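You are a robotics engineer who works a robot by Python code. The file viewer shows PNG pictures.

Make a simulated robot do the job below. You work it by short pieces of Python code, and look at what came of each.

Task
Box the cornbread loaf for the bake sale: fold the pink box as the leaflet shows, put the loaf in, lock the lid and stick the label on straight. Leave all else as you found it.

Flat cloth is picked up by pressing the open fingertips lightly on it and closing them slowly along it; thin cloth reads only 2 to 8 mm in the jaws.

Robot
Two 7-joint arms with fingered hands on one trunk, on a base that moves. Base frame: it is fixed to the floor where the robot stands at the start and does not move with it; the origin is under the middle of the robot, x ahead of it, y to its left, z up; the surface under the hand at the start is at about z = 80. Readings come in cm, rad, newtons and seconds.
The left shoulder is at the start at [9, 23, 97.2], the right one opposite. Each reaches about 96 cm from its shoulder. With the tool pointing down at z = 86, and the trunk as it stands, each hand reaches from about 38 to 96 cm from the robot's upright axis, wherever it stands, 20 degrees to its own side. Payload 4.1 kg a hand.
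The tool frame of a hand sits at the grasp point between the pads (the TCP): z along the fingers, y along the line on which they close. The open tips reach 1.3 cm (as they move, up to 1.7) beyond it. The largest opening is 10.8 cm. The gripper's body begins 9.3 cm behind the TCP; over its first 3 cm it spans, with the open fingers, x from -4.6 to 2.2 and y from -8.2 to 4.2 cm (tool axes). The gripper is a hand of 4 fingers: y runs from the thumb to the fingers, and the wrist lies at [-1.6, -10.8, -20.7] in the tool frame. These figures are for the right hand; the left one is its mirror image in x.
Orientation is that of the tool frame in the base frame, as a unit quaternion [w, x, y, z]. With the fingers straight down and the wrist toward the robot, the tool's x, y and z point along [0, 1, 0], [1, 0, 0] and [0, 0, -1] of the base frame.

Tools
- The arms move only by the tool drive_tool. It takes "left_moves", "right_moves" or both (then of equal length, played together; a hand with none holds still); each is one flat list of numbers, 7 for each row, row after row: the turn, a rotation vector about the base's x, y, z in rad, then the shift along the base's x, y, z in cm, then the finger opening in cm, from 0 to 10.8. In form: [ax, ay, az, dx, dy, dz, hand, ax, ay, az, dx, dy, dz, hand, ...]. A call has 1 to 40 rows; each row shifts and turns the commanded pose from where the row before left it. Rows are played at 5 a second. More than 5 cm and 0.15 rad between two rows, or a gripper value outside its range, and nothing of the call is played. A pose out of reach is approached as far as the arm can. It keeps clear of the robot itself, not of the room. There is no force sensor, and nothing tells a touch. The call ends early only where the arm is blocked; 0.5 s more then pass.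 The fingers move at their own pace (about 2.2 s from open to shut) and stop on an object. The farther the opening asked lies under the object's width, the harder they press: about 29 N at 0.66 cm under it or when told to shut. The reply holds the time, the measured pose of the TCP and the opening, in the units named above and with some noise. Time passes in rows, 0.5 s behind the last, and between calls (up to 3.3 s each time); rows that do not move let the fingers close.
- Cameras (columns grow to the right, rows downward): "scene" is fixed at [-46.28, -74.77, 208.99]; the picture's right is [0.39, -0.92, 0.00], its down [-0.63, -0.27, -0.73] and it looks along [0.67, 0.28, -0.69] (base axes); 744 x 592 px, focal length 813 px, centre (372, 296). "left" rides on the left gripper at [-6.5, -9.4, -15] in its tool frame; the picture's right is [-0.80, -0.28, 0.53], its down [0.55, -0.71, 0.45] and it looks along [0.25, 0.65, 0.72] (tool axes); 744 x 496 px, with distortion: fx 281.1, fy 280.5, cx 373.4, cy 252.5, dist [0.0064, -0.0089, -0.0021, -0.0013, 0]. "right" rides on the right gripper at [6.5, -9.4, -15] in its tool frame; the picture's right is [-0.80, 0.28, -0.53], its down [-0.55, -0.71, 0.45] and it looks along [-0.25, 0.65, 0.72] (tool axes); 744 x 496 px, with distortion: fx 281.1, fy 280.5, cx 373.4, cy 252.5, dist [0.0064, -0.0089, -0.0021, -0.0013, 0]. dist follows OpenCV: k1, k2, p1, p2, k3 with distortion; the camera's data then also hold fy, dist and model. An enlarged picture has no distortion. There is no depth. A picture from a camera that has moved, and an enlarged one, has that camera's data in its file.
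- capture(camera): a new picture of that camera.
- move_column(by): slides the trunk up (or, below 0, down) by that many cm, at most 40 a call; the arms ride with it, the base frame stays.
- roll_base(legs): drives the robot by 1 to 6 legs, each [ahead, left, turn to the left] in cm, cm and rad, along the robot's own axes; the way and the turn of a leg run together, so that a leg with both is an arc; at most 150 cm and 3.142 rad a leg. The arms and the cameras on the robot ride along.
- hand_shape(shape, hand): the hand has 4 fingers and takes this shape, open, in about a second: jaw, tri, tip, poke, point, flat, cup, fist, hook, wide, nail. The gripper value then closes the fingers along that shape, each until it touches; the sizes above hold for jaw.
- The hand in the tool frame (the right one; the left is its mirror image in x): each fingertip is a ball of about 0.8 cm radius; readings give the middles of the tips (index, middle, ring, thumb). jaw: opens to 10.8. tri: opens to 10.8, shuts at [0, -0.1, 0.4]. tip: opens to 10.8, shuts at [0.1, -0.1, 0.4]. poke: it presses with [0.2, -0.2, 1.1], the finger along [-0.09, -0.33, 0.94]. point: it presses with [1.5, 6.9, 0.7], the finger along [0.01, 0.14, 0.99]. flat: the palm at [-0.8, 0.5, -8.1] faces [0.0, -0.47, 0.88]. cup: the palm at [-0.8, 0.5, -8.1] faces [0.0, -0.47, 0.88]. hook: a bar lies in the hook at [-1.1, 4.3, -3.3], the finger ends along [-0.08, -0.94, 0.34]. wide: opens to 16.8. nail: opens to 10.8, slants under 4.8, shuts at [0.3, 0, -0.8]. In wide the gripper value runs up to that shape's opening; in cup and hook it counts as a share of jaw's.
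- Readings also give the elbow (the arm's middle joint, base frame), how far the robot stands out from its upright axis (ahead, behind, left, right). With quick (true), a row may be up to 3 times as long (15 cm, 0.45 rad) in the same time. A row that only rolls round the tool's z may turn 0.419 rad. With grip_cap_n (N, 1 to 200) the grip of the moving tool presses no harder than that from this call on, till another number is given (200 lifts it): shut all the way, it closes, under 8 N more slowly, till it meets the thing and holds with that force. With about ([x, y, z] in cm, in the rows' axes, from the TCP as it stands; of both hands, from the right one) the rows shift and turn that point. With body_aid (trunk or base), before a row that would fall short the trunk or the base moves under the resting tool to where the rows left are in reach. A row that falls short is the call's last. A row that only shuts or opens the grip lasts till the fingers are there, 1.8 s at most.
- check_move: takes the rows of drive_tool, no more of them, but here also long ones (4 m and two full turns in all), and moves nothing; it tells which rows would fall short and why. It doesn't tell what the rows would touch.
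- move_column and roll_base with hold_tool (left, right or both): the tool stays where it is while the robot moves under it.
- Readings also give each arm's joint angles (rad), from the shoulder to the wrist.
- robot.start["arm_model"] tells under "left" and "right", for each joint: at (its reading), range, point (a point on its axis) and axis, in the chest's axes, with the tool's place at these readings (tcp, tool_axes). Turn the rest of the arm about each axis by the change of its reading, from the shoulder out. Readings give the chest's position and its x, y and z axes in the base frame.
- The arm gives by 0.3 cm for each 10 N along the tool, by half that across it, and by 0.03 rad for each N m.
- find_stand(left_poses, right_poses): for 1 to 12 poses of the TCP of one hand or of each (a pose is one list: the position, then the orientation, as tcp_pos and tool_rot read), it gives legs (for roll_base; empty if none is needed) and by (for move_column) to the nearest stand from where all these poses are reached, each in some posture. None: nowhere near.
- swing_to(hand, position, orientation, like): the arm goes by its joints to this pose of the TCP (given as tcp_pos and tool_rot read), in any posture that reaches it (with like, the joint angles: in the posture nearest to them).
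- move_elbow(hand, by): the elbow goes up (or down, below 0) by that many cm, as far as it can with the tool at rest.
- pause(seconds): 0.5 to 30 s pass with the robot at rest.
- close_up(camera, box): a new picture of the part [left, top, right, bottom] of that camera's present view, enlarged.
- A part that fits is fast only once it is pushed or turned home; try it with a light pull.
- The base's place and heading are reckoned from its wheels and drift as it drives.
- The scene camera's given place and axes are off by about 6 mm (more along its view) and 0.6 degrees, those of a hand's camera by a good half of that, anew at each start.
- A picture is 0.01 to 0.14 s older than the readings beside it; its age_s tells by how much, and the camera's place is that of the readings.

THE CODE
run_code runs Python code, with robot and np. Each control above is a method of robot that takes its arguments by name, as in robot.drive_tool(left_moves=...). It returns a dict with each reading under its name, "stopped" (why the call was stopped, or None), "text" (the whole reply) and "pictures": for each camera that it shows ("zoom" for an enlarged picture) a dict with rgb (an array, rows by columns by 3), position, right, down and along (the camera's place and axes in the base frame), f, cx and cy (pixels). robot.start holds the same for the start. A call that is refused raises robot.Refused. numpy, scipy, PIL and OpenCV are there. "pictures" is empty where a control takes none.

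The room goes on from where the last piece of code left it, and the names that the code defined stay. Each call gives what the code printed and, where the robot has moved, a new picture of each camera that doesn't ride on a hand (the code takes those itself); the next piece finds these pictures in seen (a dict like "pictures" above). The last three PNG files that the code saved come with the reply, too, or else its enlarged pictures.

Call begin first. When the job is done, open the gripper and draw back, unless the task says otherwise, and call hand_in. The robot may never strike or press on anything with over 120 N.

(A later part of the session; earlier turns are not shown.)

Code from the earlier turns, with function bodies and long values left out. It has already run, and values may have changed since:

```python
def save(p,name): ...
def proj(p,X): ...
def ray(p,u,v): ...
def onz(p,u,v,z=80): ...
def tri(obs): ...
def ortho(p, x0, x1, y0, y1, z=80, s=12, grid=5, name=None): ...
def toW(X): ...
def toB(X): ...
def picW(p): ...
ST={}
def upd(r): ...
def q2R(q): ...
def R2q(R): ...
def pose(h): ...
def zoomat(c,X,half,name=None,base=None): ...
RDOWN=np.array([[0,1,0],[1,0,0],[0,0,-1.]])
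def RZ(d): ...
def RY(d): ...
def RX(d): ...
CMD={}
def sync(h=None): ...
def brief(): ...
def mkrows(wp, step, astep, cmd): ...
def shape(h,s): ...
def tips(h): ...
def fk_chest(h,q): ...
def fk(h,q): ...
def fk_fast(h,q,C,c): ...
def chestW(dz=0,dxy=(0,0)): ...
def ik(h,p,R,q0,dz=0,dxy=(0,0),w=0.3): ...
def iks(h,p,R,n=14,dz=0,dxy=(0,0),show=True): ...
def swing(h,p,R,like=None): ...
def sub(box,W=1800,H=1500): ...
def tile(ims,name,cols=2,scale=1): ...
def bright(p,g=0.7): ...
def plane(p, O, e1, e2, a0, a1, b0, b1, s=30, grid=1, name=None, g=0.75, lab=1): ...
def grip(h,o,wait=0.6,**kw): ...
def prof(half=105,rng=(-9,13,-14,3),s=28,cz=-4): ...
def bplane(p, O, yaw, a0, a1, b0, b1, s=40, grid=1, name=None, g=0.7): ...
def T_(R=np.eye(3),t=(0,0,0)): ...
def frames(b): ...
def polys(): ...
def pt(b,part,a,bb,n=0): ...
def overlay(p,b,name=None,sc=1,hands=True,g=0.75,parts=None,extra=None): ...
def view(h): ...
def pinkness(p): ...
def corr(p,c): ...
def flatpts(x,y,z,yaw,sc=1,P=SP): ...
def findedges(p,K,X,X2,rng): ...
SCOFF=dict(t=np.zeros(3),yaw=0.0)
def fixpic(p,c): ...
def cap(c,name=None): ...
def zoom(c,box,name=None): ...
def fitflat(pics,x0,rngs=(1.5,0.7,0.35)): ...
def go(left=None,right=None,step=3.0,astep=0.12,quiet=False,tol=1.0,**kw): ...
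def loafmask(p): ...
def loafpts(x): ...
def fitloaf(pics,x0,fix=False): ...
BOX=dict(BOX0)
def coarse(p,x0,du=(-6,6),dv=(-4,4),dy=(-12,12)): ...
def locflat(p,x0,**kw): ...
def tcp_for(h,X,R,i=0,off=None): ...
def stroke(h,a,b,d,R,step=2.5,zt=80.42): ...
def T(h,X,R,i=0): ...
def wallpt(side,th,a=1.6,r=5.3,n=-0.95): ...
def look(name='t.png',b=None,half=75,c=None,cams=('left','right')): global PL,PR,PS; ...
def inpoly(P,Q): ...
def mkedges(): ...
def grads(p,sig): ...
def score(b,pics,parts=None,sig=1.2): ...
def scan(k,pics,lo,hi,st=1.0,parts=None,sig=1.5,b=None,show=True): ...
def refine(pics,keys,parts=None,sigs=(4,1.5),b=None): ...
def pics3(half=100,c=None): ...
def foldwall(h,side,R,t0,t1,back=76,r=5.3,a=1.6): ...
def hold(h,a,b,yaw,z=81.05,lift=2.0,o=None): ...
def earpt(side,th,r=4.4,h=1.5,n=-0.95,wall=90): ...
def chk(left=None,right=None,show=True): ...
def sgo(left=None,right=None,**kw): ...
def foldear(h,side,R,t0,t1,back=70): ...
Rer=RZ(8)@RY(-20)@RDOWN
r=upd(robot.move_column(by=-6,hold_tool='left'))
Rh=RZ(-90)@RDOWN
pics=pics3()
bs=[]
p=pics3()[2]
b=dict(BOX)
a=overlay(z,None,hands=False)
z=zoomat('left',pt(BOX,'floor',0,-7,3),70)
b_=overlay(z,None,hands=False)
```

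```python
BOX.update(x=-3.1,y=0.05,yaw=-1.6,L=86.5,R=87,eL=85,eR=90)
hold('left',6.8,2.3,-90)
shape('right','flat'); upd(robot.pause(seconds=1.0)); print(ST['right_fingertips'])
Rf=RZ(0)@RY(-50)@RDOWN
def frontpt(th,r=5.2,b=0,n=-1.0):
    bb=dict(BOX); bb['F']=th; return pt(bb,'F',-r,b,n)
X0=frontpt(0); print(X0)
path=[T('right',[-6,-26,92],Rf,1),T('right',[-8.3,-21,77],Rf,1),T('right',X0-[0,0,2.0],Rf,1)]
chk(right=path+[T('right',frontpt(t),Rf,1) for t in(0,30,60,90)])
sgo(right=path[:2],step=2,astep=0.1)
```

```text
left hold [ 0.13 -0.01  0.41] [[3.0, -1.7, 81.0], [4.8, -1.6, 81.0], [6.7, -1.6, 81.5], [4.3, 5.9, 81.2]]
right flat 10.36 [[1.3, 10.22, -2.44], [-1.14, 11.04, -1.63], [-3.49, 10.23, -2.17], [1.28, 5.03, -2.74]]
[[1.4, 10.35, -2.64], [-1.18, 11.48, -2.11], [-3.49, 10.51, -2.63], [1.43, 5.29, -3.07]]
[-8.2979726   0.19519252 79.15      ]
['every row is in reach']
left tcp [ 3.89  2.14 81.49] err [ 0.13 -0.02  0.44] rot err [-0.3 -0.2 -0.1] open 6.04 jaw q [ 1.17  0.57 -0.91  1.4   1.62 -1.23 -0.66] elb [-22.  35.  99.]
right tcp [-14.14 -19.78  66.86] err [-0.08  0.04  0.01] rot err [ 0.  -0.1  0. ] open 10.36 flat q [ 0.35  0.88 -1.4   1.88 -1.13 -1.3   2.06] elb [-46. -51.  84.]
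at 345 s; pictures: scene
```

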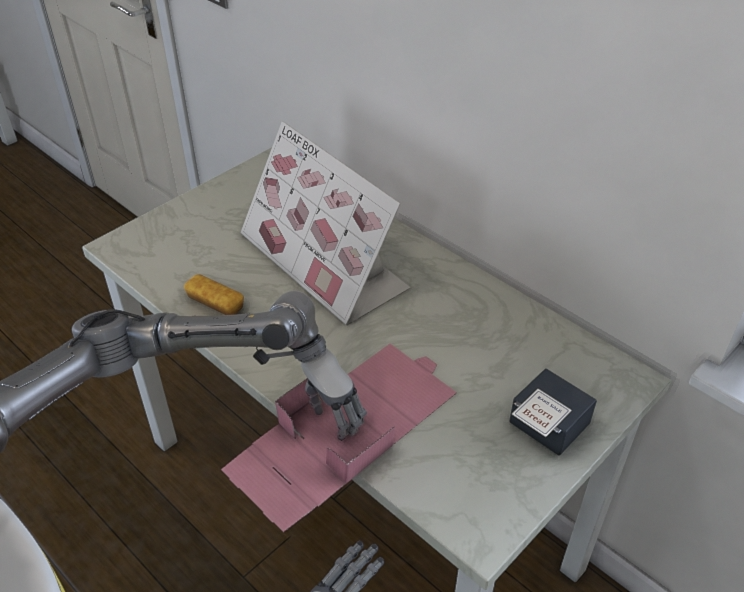

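```python
sgo(right=[T('right',X0-[0,0,2.0],Rf,1)],step=2,quiet=True)
sgo(right=[T('right',frontpt(t),Rf,1) for t in range(0,61,6)],step=0.7)
pics=pics3(); scan('F',pics,30,80); refine(pics,['F','rim','inn'],parts=['F','rim','inn'],sigs=(3,1.2))
tile([overlay(p,BOX) for p in pics],'t.png')
```

```text
left tcp [ 3.9   2.17 81.47] err [0.14 0.01 0.42] rot err [-0.3 -0.2 -0. ] open 5.99 jaw q [ 1.17  0.57 -0.91  1.4   1.62 -1.23 -0.66] elb [-22.  35. 100.]
right tcp [-12.32   1.34  74.14] err [0.01 0.01 0.14] rot err [ 0.1 -0.   0.2] open 10.36 flat q [ 0.48  0.36 -1.37  1.84 -1.   -1.49  1.59] elb [-40. -33.  76.]
F 59.0 peak/median 1.34
{'F': 58.97, 'rim': 7.32, 'inn': 0.46}
at 351 s; pictures: scene, t.png
```

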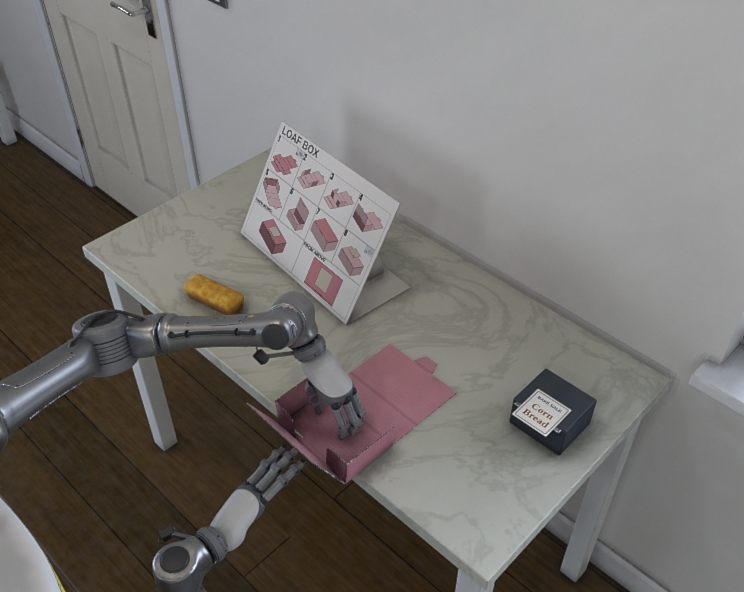

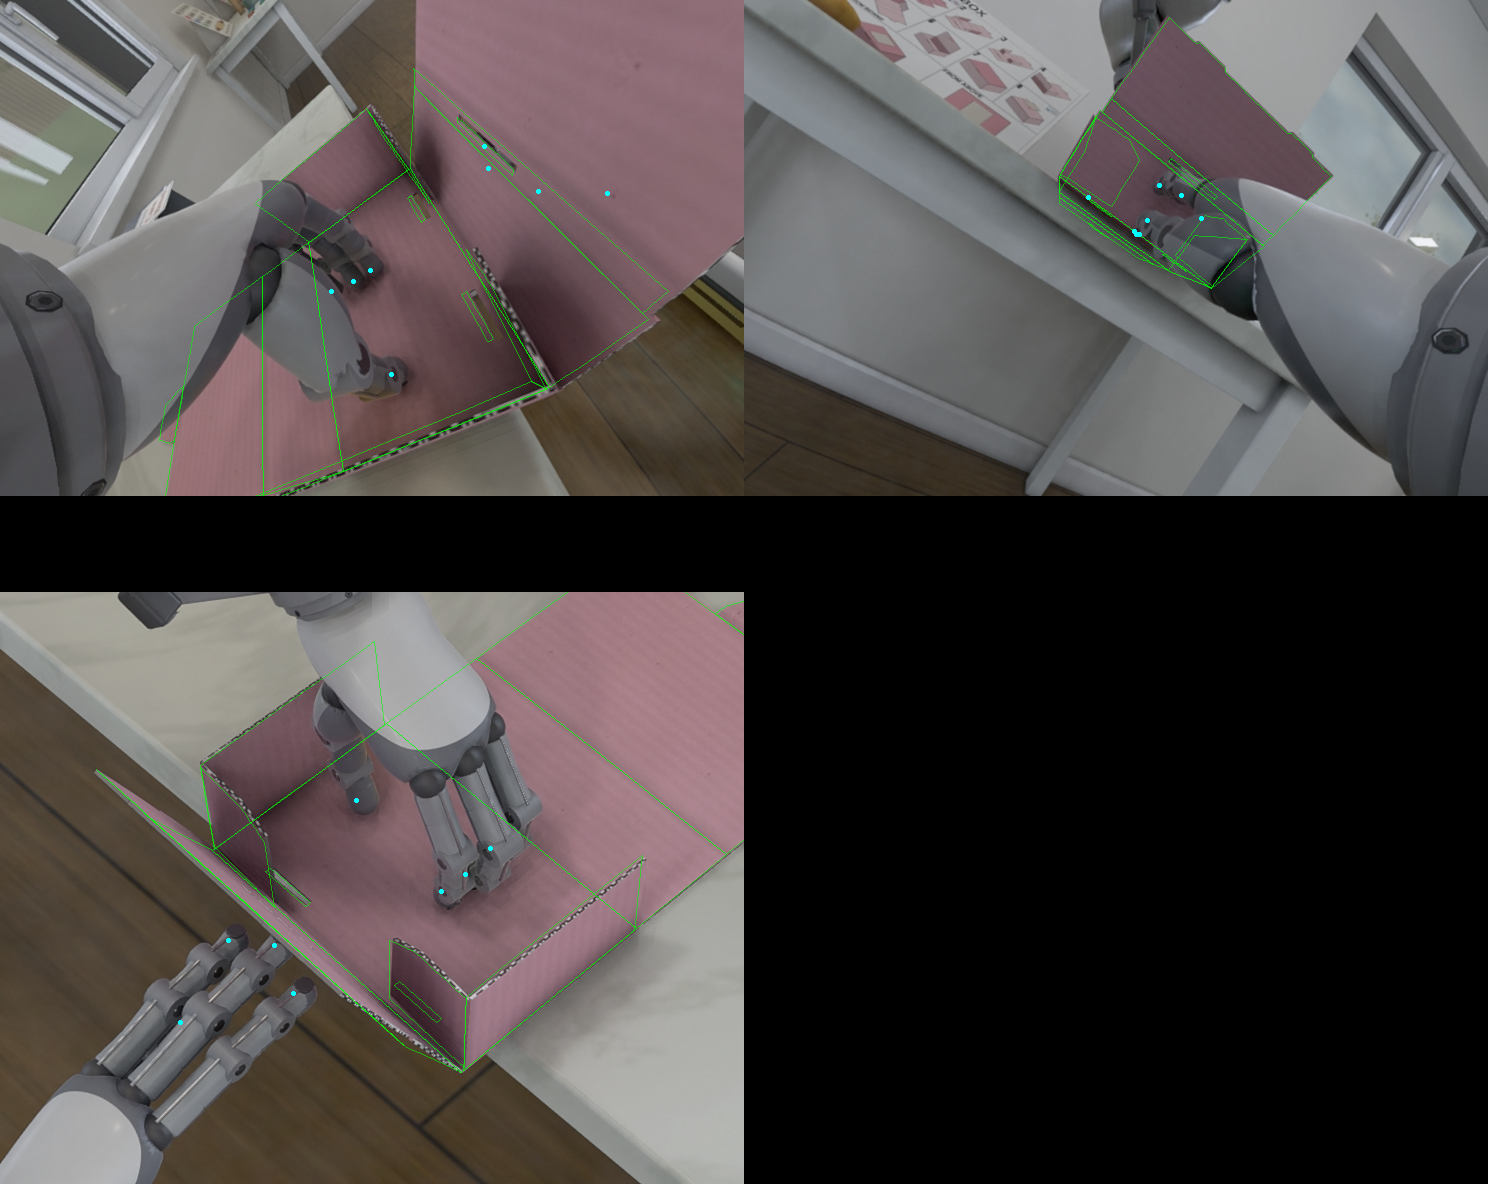

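```python
sgo(right=[T('right',frontpt(t),Rf,1) for t in (65,70,75,80,84)],step=0.6,quiet=True)
pics=pics3(); scan('F',pics,70,100); refine(pics,['F','rim'],parts=['F','rim','inn'],sigs=(3,1.2))
sgo(right=[T('right',frontpt(t),Rf,1) for t in (87,89.5)],step=0.3,quiet=True)
pics=pics3(); BOX['F']=89; refine(pics,['F','rim'],parts=['F','rim','inn'],sigs=(3,1.2))
tile([overlay(p,BOX) for p in pics]+[overlay(pics[2],None,hands=False)],'t.png')
```

```text
F 80.0 peak/median 1.28
{'F': 82.23, 'rim': 2.18}
{'F': 87.75, 'rim': 0.59}
at 354 s; pictures: scene, t.png
```

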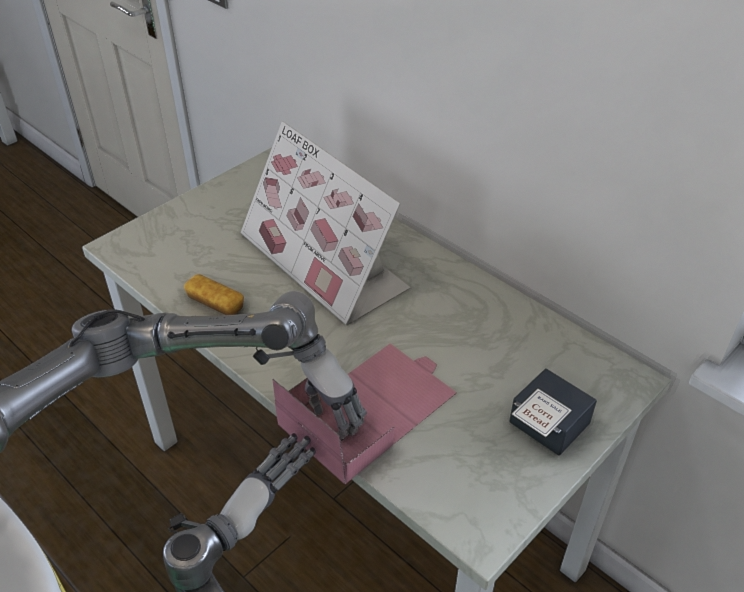

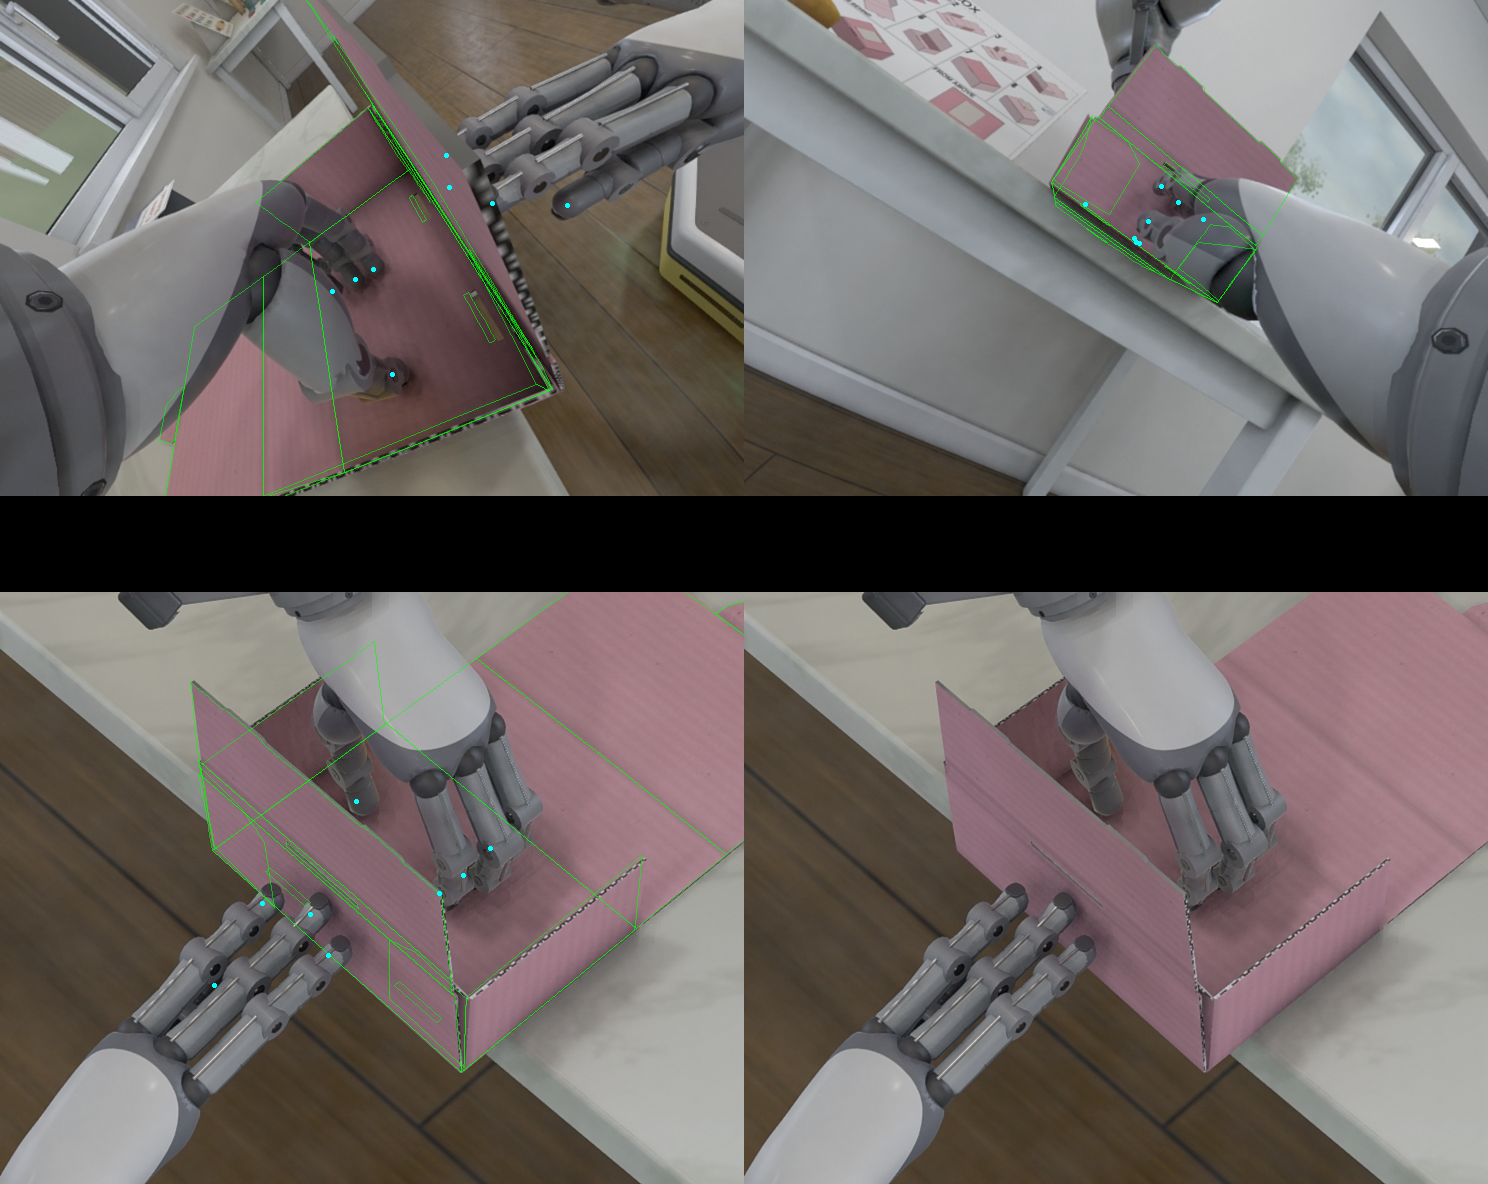

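```python
upd(robot.pause(seconds=4))
sgo(right=[T('right',frontpt(t),Rf,1) for t in (80,70,60,50,42)],step=1.0,quiet=True)
pics=pics3(); BOX['rim']=0; BOX['inn']=0; scan('F',pics,40,90); refine(pics,['F','rim'],parts=['F','rim','inn'],sigs=(3,1.2))
hold('left',10.5,2.5,-90)
pics=pics3(); b=dict(BOX); refine(pics[2:],['x','y','yaw','F','L','R'],sigs=(2,1.2),b=b)
tile([overlay(p,b) for p in pics],'t.png')
```

```text
F 58.0 peak/median 1.36
{'F': 58.14, 'rim': 8.67}
left hold [0.13 0.07 0.4 ] [[6.8, -1.3, 81.0], [8.6, -1.4, 81.1], [10.4, -1.4, 81.5], [8.1, 6.2, 81.2]]
{'x': -2.98, 'y': 0.07, 'yaw': -1.62, 'F': 57.58, 'L': 85.84, 'R': 86.4}
at 363 s; pictures: scene, t.png
```

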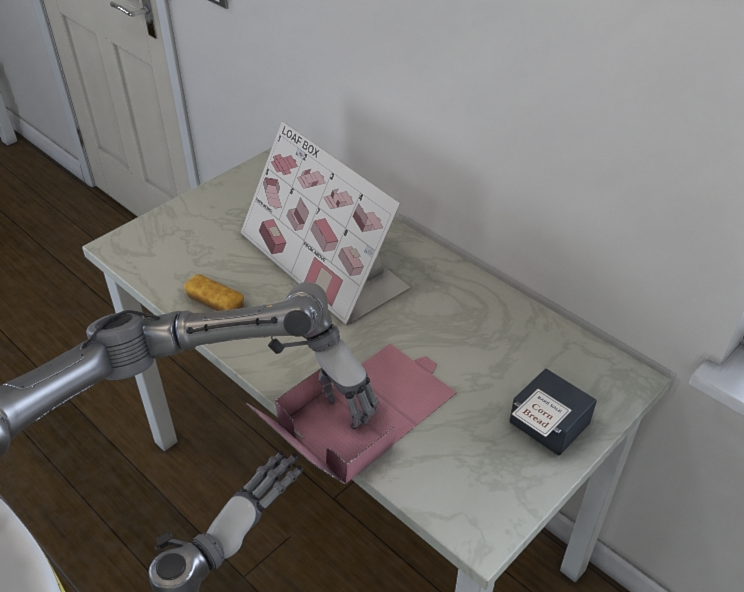

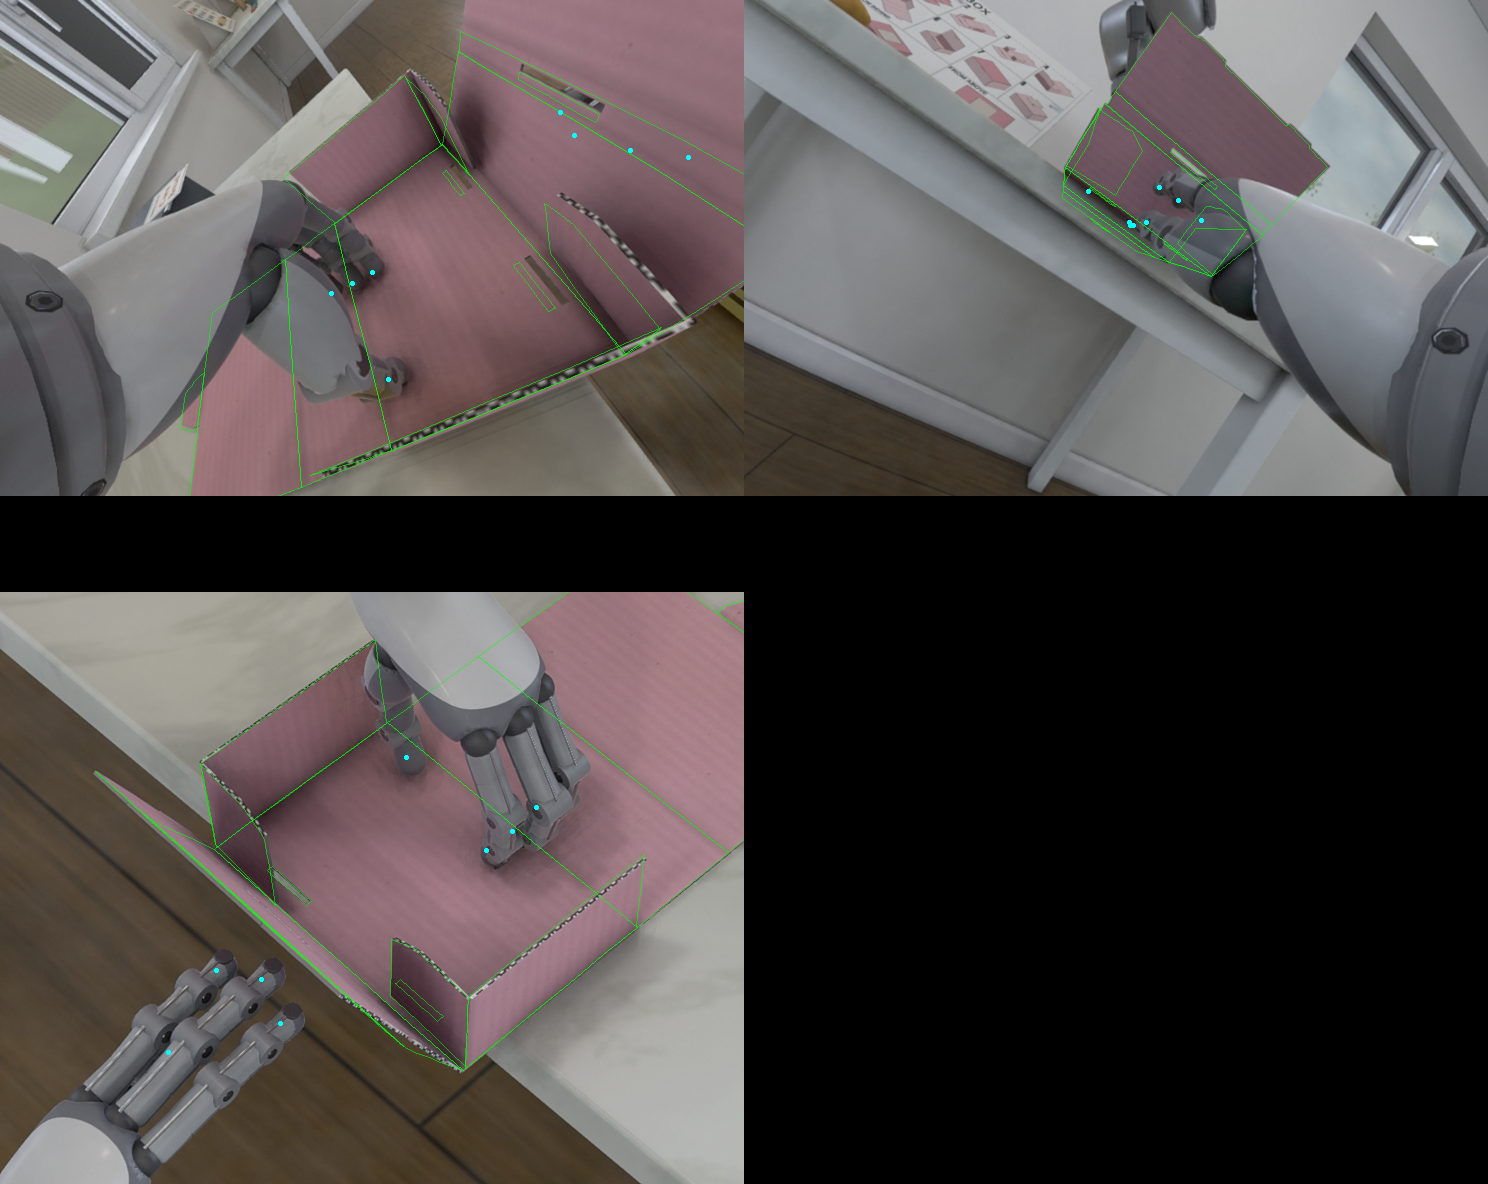

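```python
BOX.update(x=-3.15,y=0.05,yaw=-1.6,L=86,R=86.5,F=62,rim=0,inn=0)
sgo(right=[T('right',frontpt(40)+[-3,0,-1],Rf,1)],quiet=True)
shape('right','jaw'); grip('right',4.6,wait=1.0,grip_cap_n=10)
def boxR(): return RZ(BOX['yaw'])
def boxP(a,b,z): return np.array([BOX['x'],BOX['y'],BOX['z']])+boxR()@np.array([a,b,z])
def thumbpose(a,z,pitch,b=-0.3,th=None):
    R=boxR()@RY(-pitch)@RDOWN; t=np.array(ST['right_fingertips'][3]) if th is None else np.array(th)
    return (boxP(a,b,z)-R@t,R)
def inbox(X): return (np.asarray(X)-[BOX['x'],BOX['y'],BOX['z']])@boxR()
w=thumbpose(-6.5,3.0,110); print(w[0])
chk(right=[w,thumbpose(-1.1,5.5,90),thumbpose(-1.1,5.8,55),thumbpose(-1.1,5.8,25),thumbpose(-1.1,3.3,0)])
sgo(right=[thumbpose(-11,-3,80),w],step=1.5,astep=0.1)
print(inbox(tips('right')).round(2))
pics=pics3()
z=zoomat('right',boxP(-2,0,6),150)
b=dict(BOX); refine([z],['x','y','z','F'],parts=['floor','F','rim','inn','L'],sigs=(4,2,1.2),b=b)
tile([overlay(pics[0],BOX),overlay(z,b),overlay(pics[2],BOX)],'t.png')
```

```text
right jaw 10.41 [[0.95, 6.36, 0.16], [-0.85, 6.27, 0.38], [-2.83, 6.48, -0.05], [-0.68, -5.43, 0.46]]
right open 4.63 [[0.95, 3.09, 0.37], [-1.01, 2.98, 0.42], [-2.69, 3.09, -0.02], [-0.38, -3.08, 0.25]]
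[-10.93307491   0.34743217  85.95874824]
['every row is in reach']
left tcp [ 7.61  2.28 81.49] err [0.15 0.03 0.44] rot err [-0.1 -0.1 -0.2] open 6.03 jaw q [ 1.22  0.49 -0.89  1.18  1.65 -1.27 -0.79] elb [-20.  31. 101.]
right tcp [-10.94   0.27  85.91] err [-0.01 -0.08 -0.05] rot err [ 0.2 -0.   0.1] open 4.69 jaw q [ 0.66  0.34 -1.39  1.36 -1.83 -1.74  2.02] elb [-34. -31.  80.]
[[-8.51  0.94  8.79]
 [-8.42 -1.02  8.7 ]
 [-8.87 -2.7   8.65]
 [-6.5  -0.37  2.95]]
{'x': -3.33, 'y': -0.01, 'z': 80.15, 'F': 62.53}
at 370 s; pictures: scene, t.png
```

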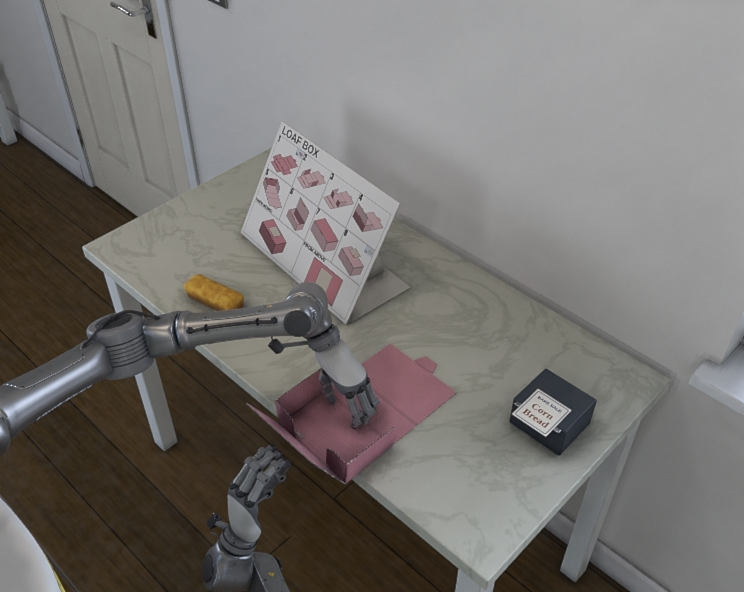

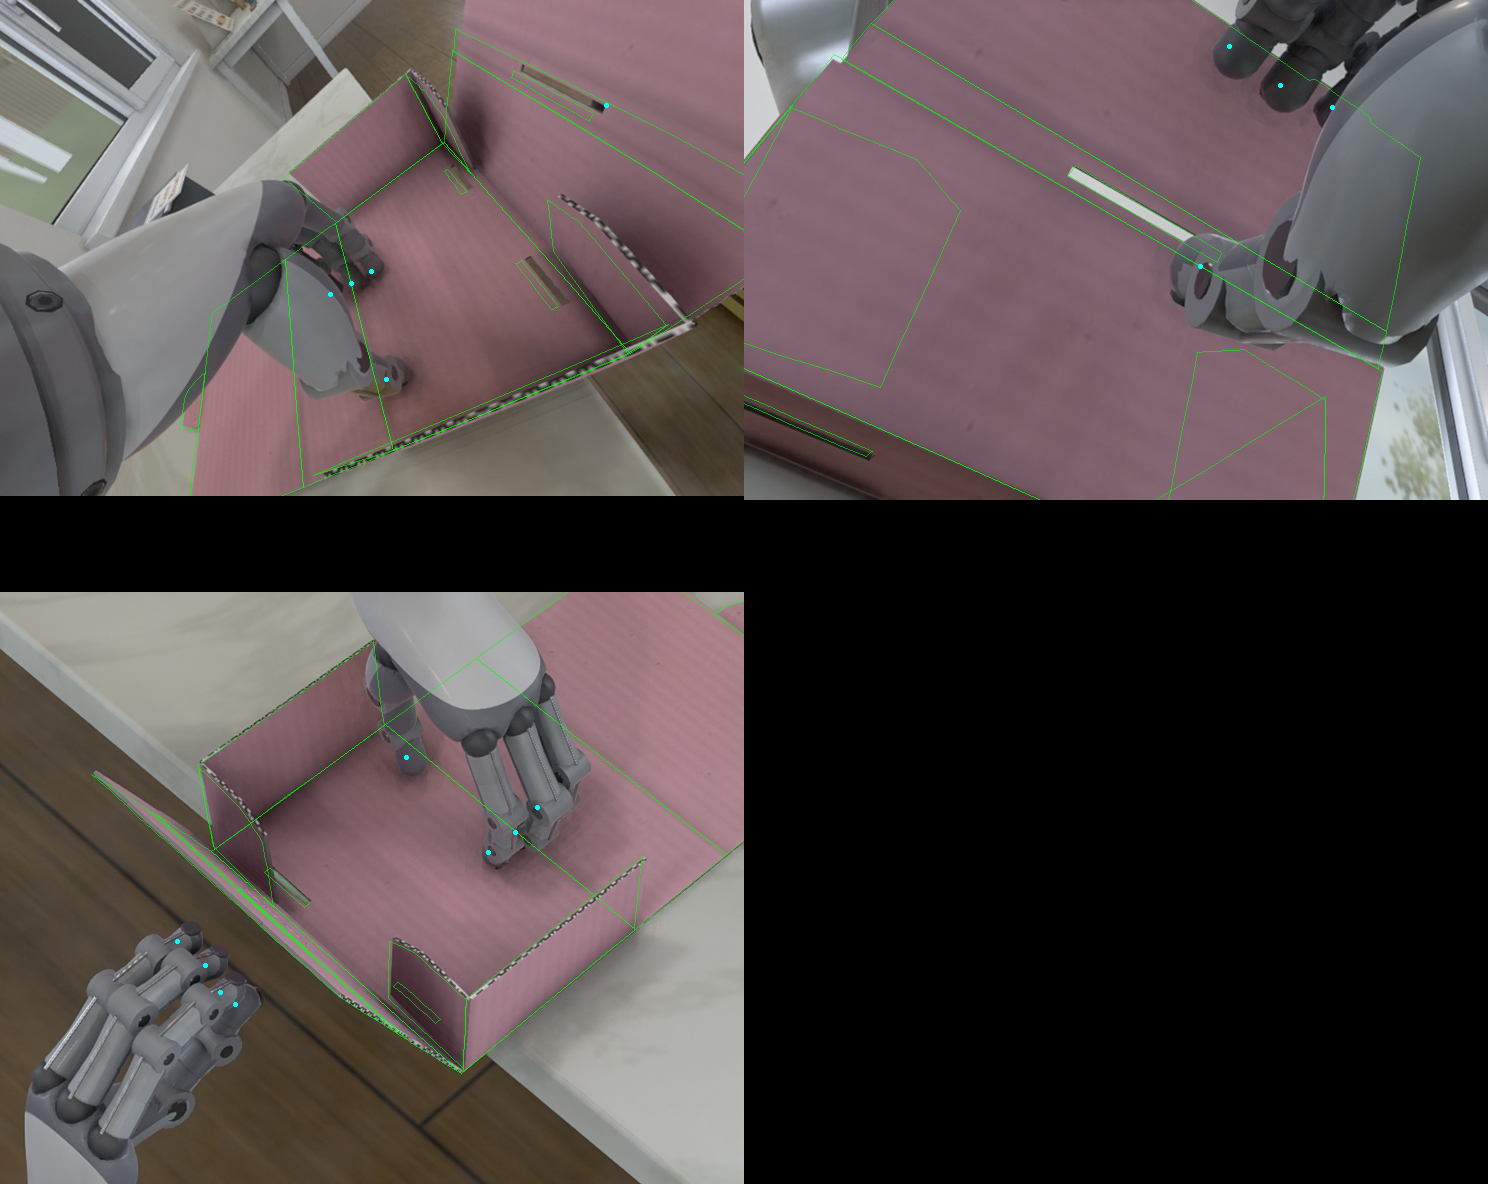

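```python
SCOFF['t']=SCOFF['t']+[-0.38,-0.05,0]; S=cap('scene'); BOX.update(x=-3.35,y=0.0)
def tp(F,r,pitch,n=-1.02):
    X=inbox(frontpt(F,r,0,n)); return thumbpose(X[0],X[2],pitch)
sgo(right=[tp(50,5.5,112),tp(56,5.5,112),tp(63,5.5,112),tp(70,5.5,112),tp(76,5.5,106),tp(82,5.5,100),tp(86,5.5,96),tp(88.5,5.5,93)],step=0.6,astep=0.06,quiet=True)
pics=pics3(); BOX['F']=88; refine(pics[2:],['F','rim'],parts=['F','rim','inn'],sigs=(3,1.2)); print(inbox(tips('right')).round(2))
sgo(right=[tp(88.5,5.5+0.3*k/6,93-36*k/6) for k in range(1,7)],step=0.6,astep=0.06,quiet=True)
pics=pics3(); BOX.update(rim=25,inn=20); scan('inn',pics,0,50,parts=['inn']); refine(pics[2:],['F','rim','inn'],parts=['F','rim','inn'],sigs=(3,1.2)); print(inbox(tips('right')).round(2))
tile([overlay(p,BOX) for p in pics]+[overlay(pics[2],None,hands=False)],'t.png')
```

```text
{'F': 88.95, 'rim': 0.75}
[[-1.42  0.94 11.56]
 [-1.37 -1.02 11.46]
 [-1.82 -2.7  11.55]
 [-1.23 -0.4   5.4 ]]
inn 20.0 peak/median 1.70
{'F': 89.55, 'rim': 32.27, 'inn': 11.19}
[[ 2.24  1.04 11.01]
 [ 2.27 -0.87 10.96]
 [ 1.91 -2.6  11.23]
 [-1.24 -0.29  5.92]]
at 377 s; pictures: scene, t.png
```

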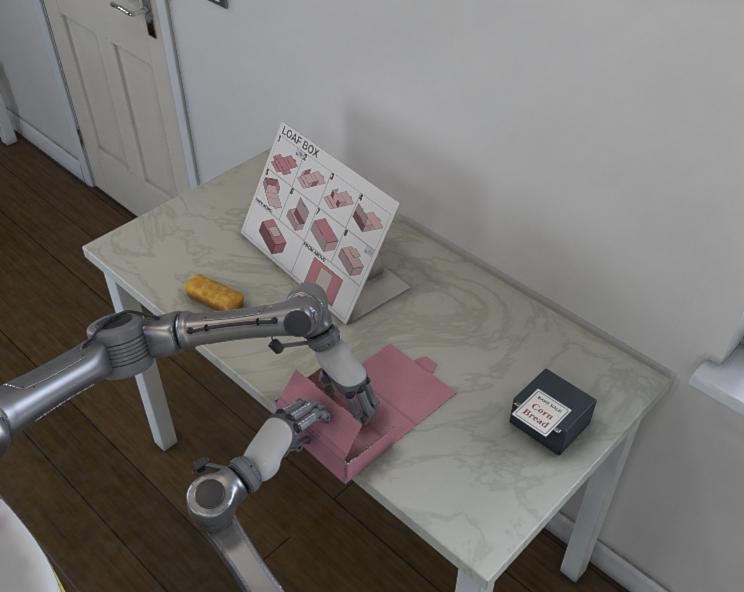

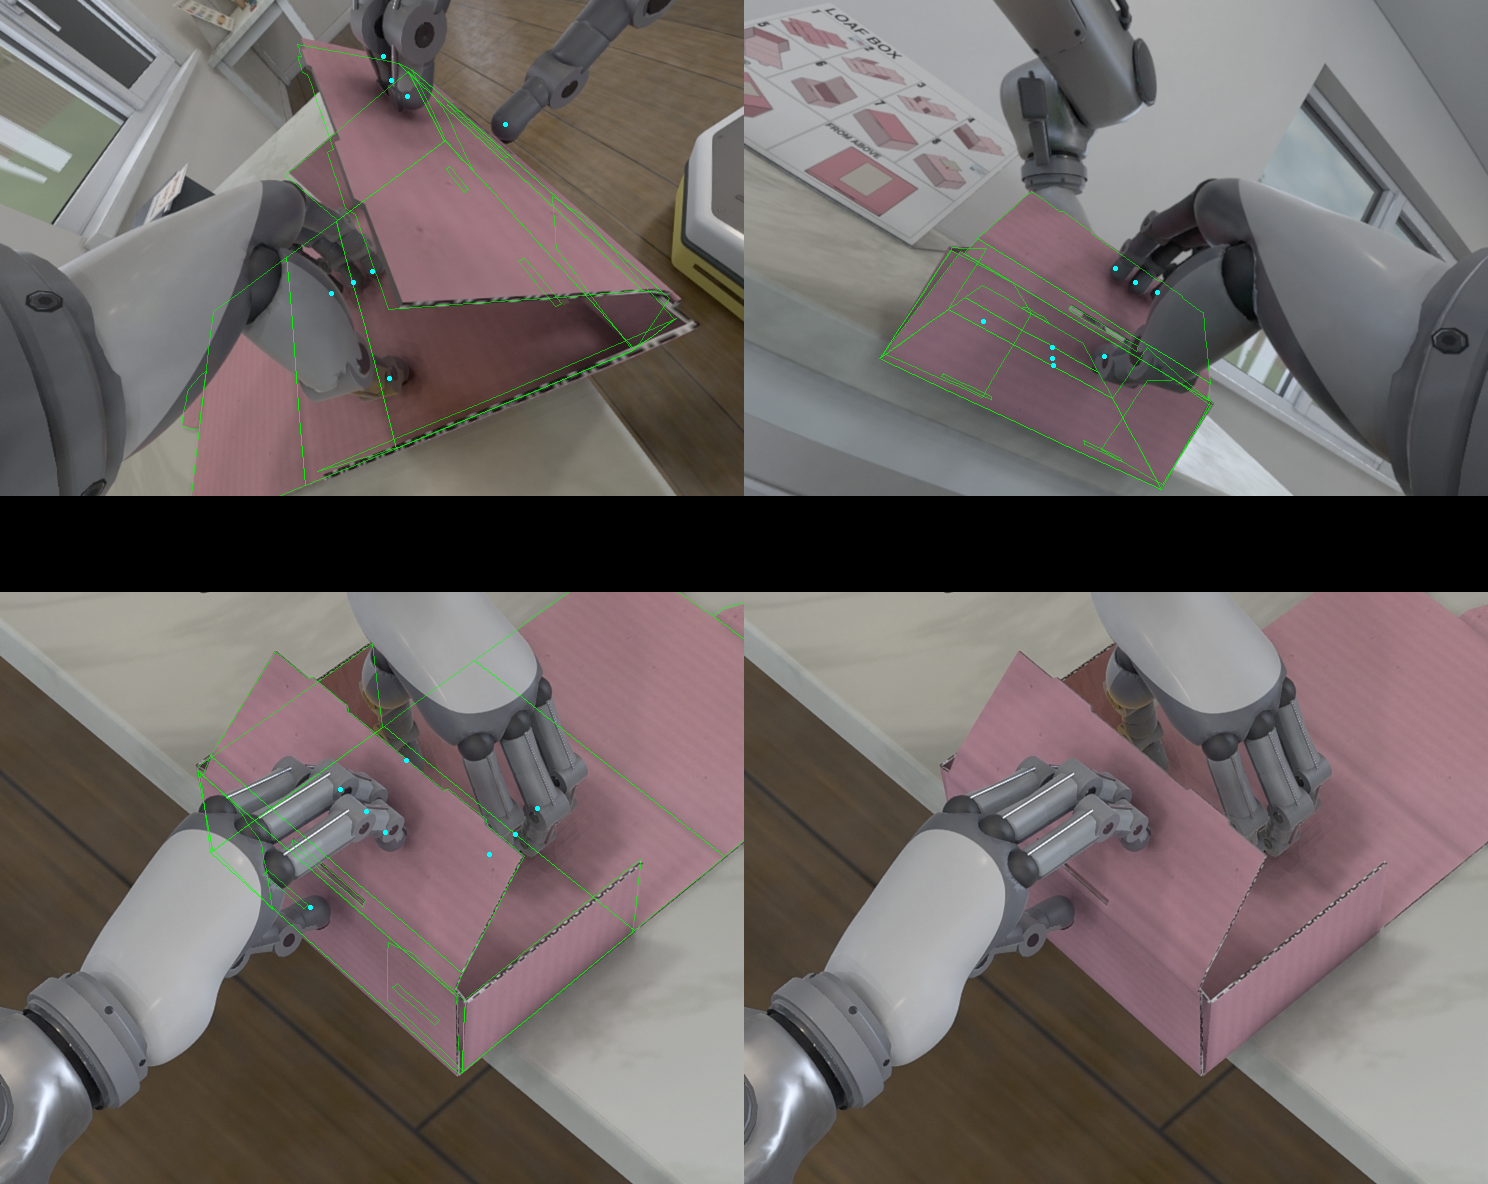

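```python
sgo(right=[thumbpose(-1.1,5.8-0.1*k/6,57-33*k/6) for k in range(1,7)],step=0.6,astep=0.06,quiet=True)
pics=pics3(); BOX.update(rim=55,inn=35); scan('inn',pics[2:],10,60,parts=['inn']); refine(pics[2:],['F','rim','inn'],parts=['F','rim','inn'],sigs=(3,1.2)); print(inbox(tips('right')).round(2))
tile([overlay(p,BOX) for p in pics]+[overlay(pics[2],None,hands=False)],'t.png')
```

```text
inn 30.0 peak/median 1.54
{'F': 90.67, 'rim': 54.49, 'inn': 31.95}
[[ 4.59  1.02  8.07]
 [ 4.58 -0.89  8.02]
 [ 4.44 -2.62  8.44]
 [-1.11 -0.34  5.7 ]]
at 380 s; pictures: scene, t.png
```

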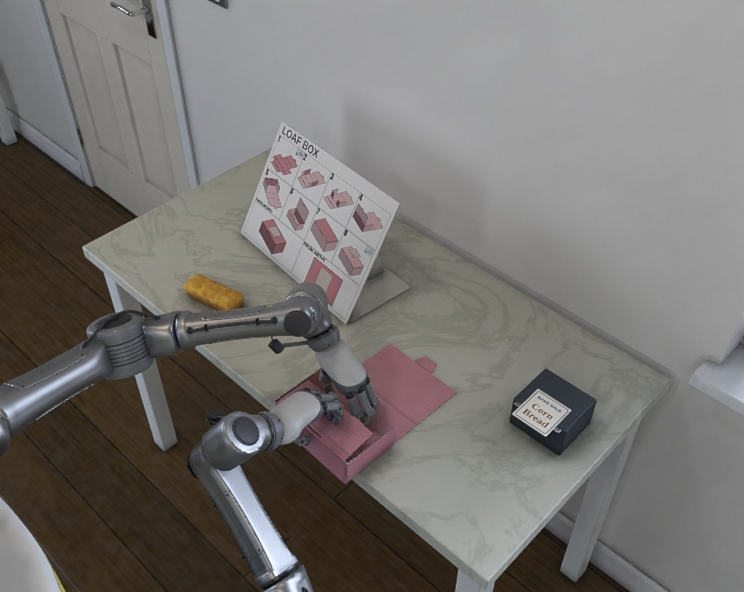

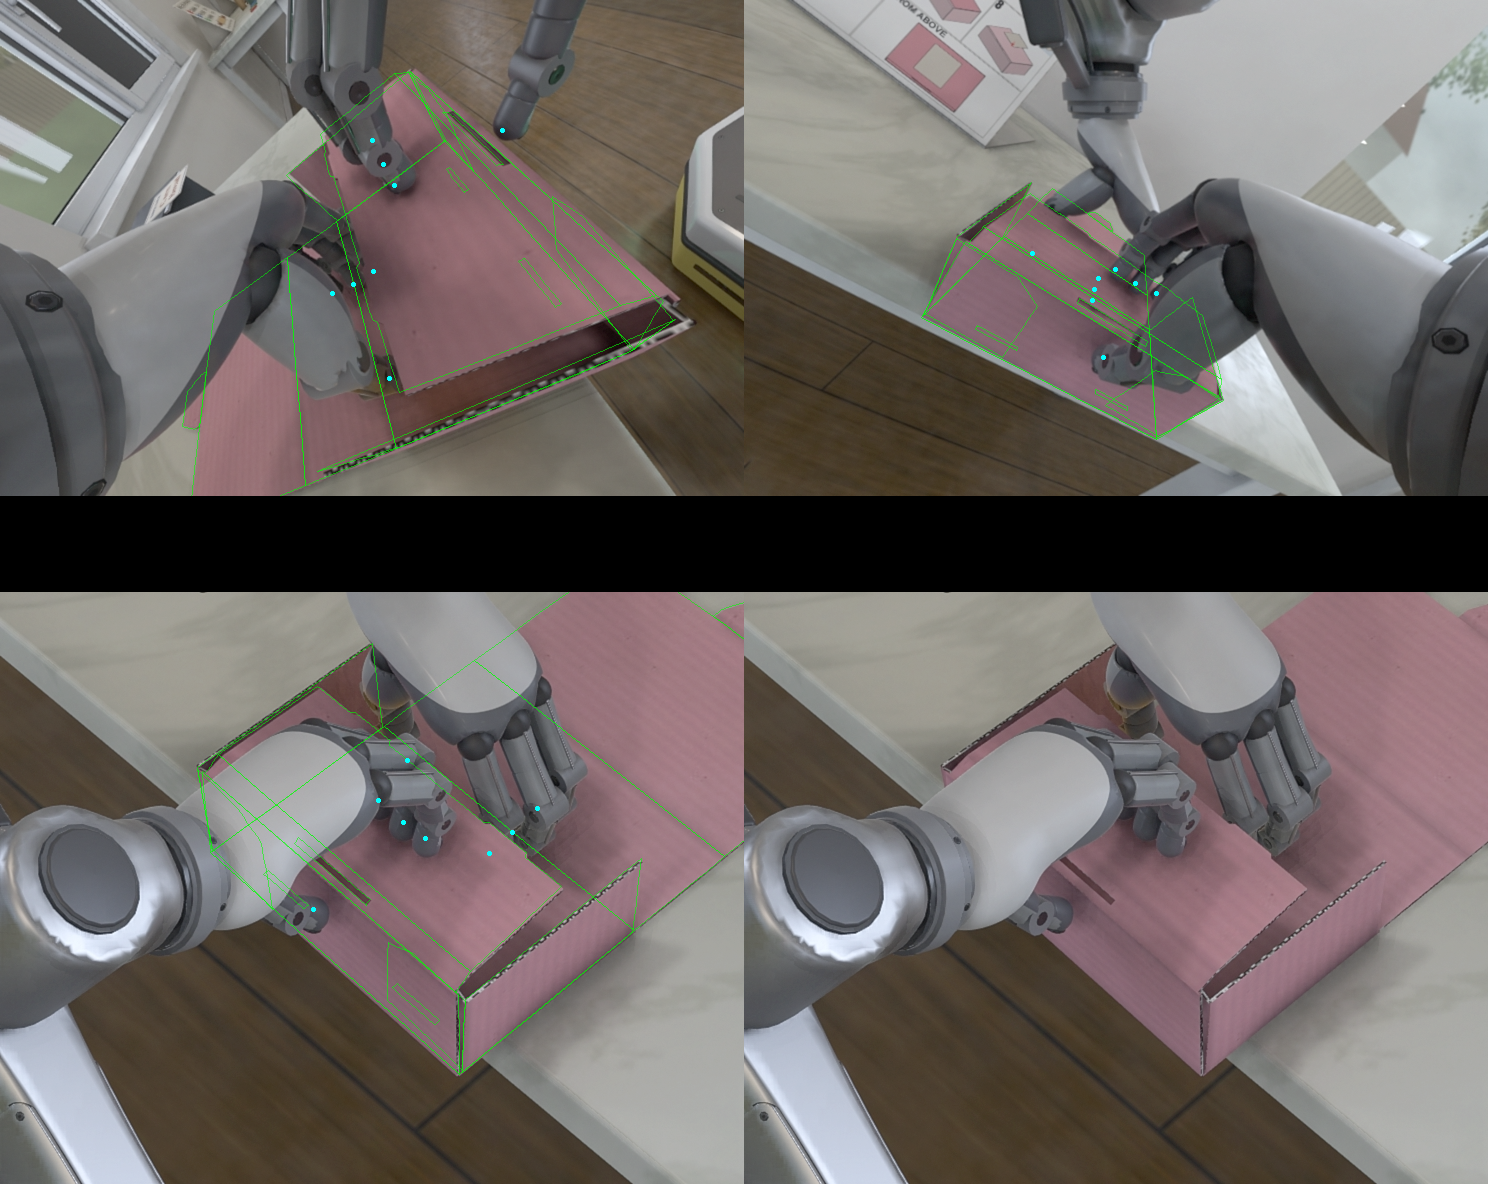

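```python
def tpo(z,pitch,o,a=-1.08):
    P,R=thumbpose(a,z,pitch,th=[-0.35,-(o/2+0.78),0.27]); return (P,R,o)
sgo(right=[tpo(4.6,20,4.6),tpo(3.7,14,4.6)],step=0.4,astep=0.05,quiet=True)
print(inbox(tips('right')).round(2))
pics=pics3(); BOX.update(rim=72,inn=60); scan('inn',pics[:1],30,80,parts=['inn'])
tile([overlay(p,BOX) for p in pics]+[overlay(pics[0],None,hands=False)],'t.png')
```

```text
[[ 4.79  0.97  5.08]
 [ 4.77 -0.94  5.02]
 [ 4.69 -2.67  5.46]
 [-1.22 -0.36  3.68]]
inn 78.0 peak/median 1.24
at 382 s; pictures: scene, t.png
```

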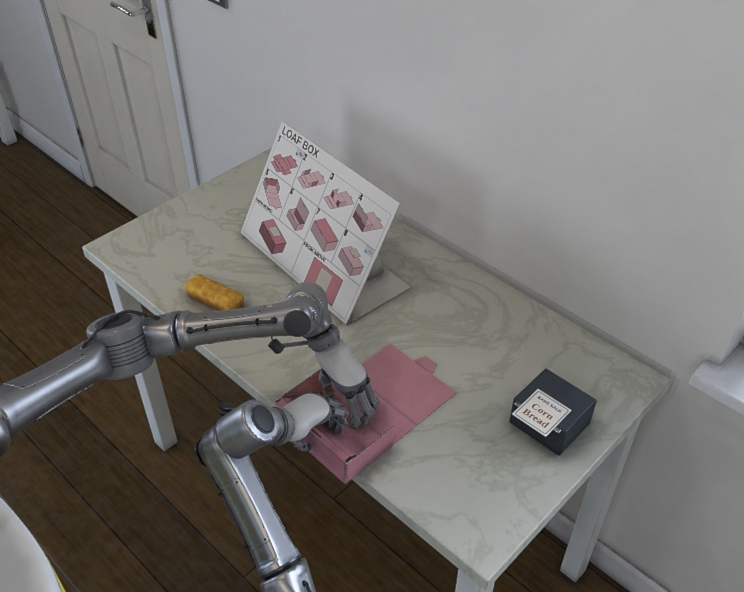

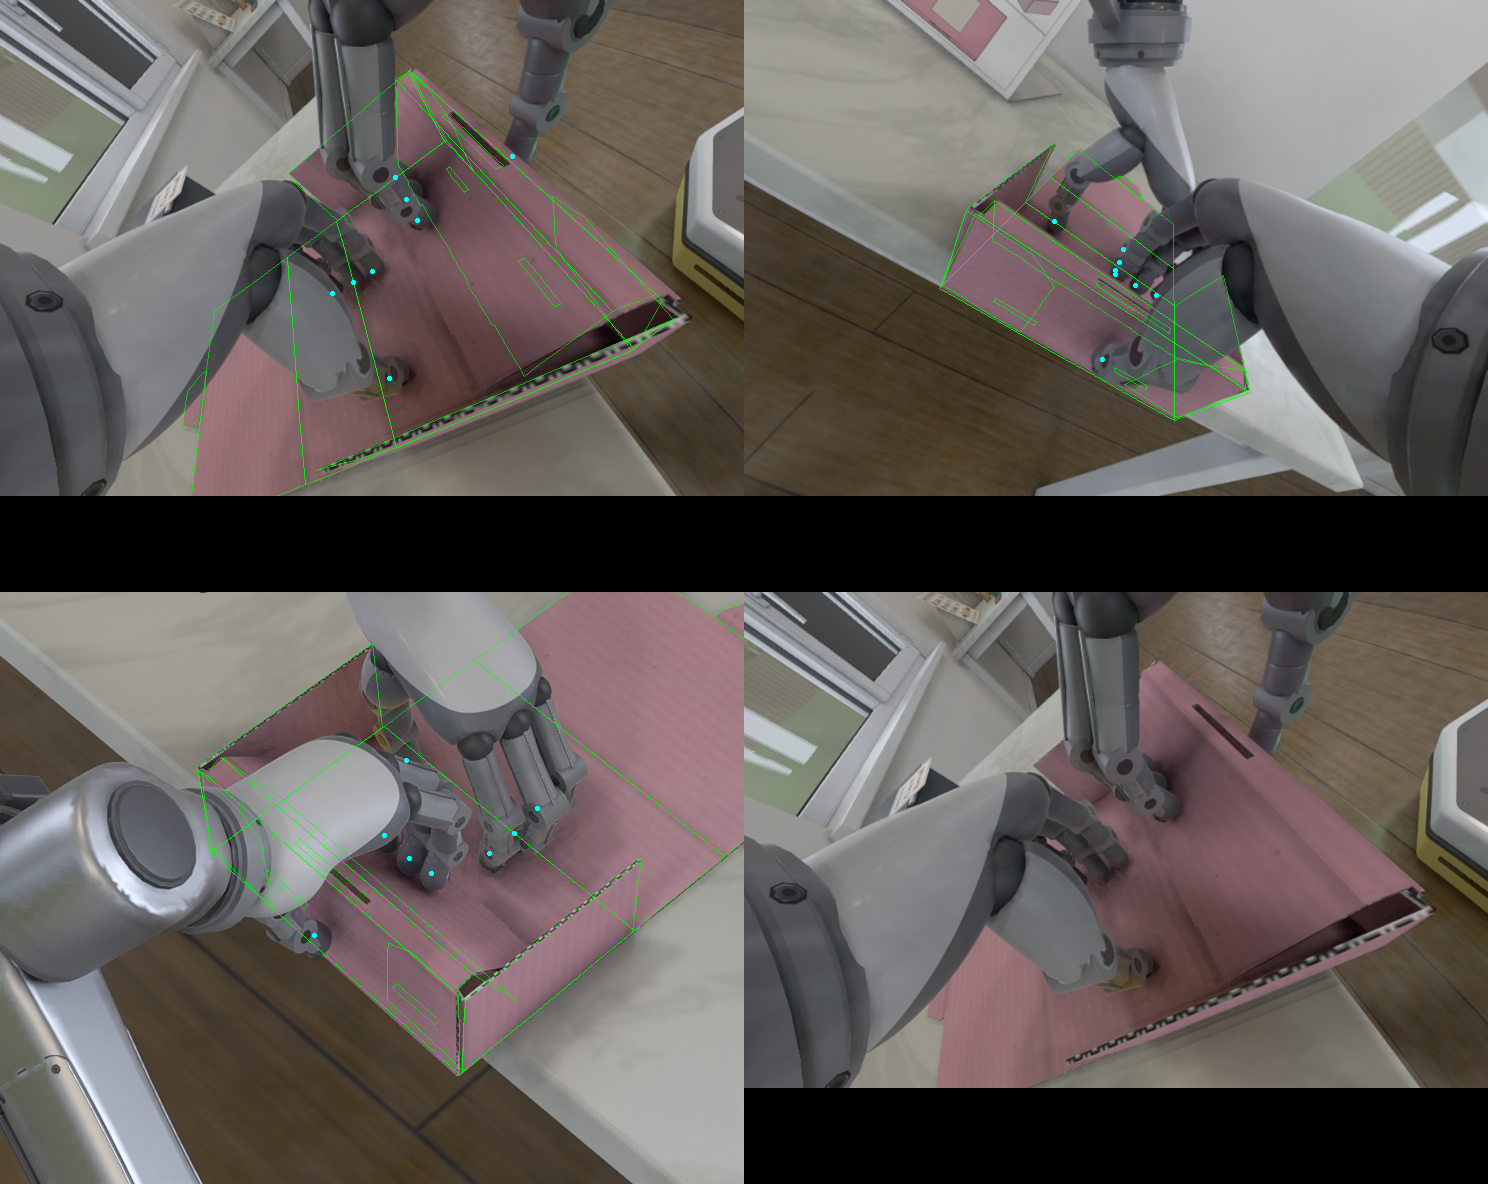

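```python
ims=[]
for z,pi,o in((3.4,9,3.9),(3.2,5,3.2),(3.1,3,2.6)):
    sgo(right=[tpo(z,pi,o)],step=2,astep=0.12,quiet=True); upd(robot.pause(seconds=0.5))
    print(ST['right_opening'],inbox(tips('right')).round(2).tolist())
    ims.append(overlay(zoom('left',[400,60,744,400]),None,hands=False))
ims.append(overlay(pics3()[2],None,hands=False))
tile(ims,'t.png')
```

```text
3.63 [[4.3, 0.85, 4.18], [4.23, -0.94, 4.17], [4.0, -2.71, 4.47], [-0.74, -0.23, 3.51]]
3.0 [[3.51, 0.79, 3.46], [3.54, -0.95, 3.46], [3.46, -2.66, 3.9], [-0.78, -0.13, 3.1]]
2.55 [[2.96, 0.86, 3.13], [3.01, -1.07, 3.13], [3.09, -2.82, 3.53], [-0.69, -0.17, 3.11]]
at 387 s; pictures: scene, t.png
```

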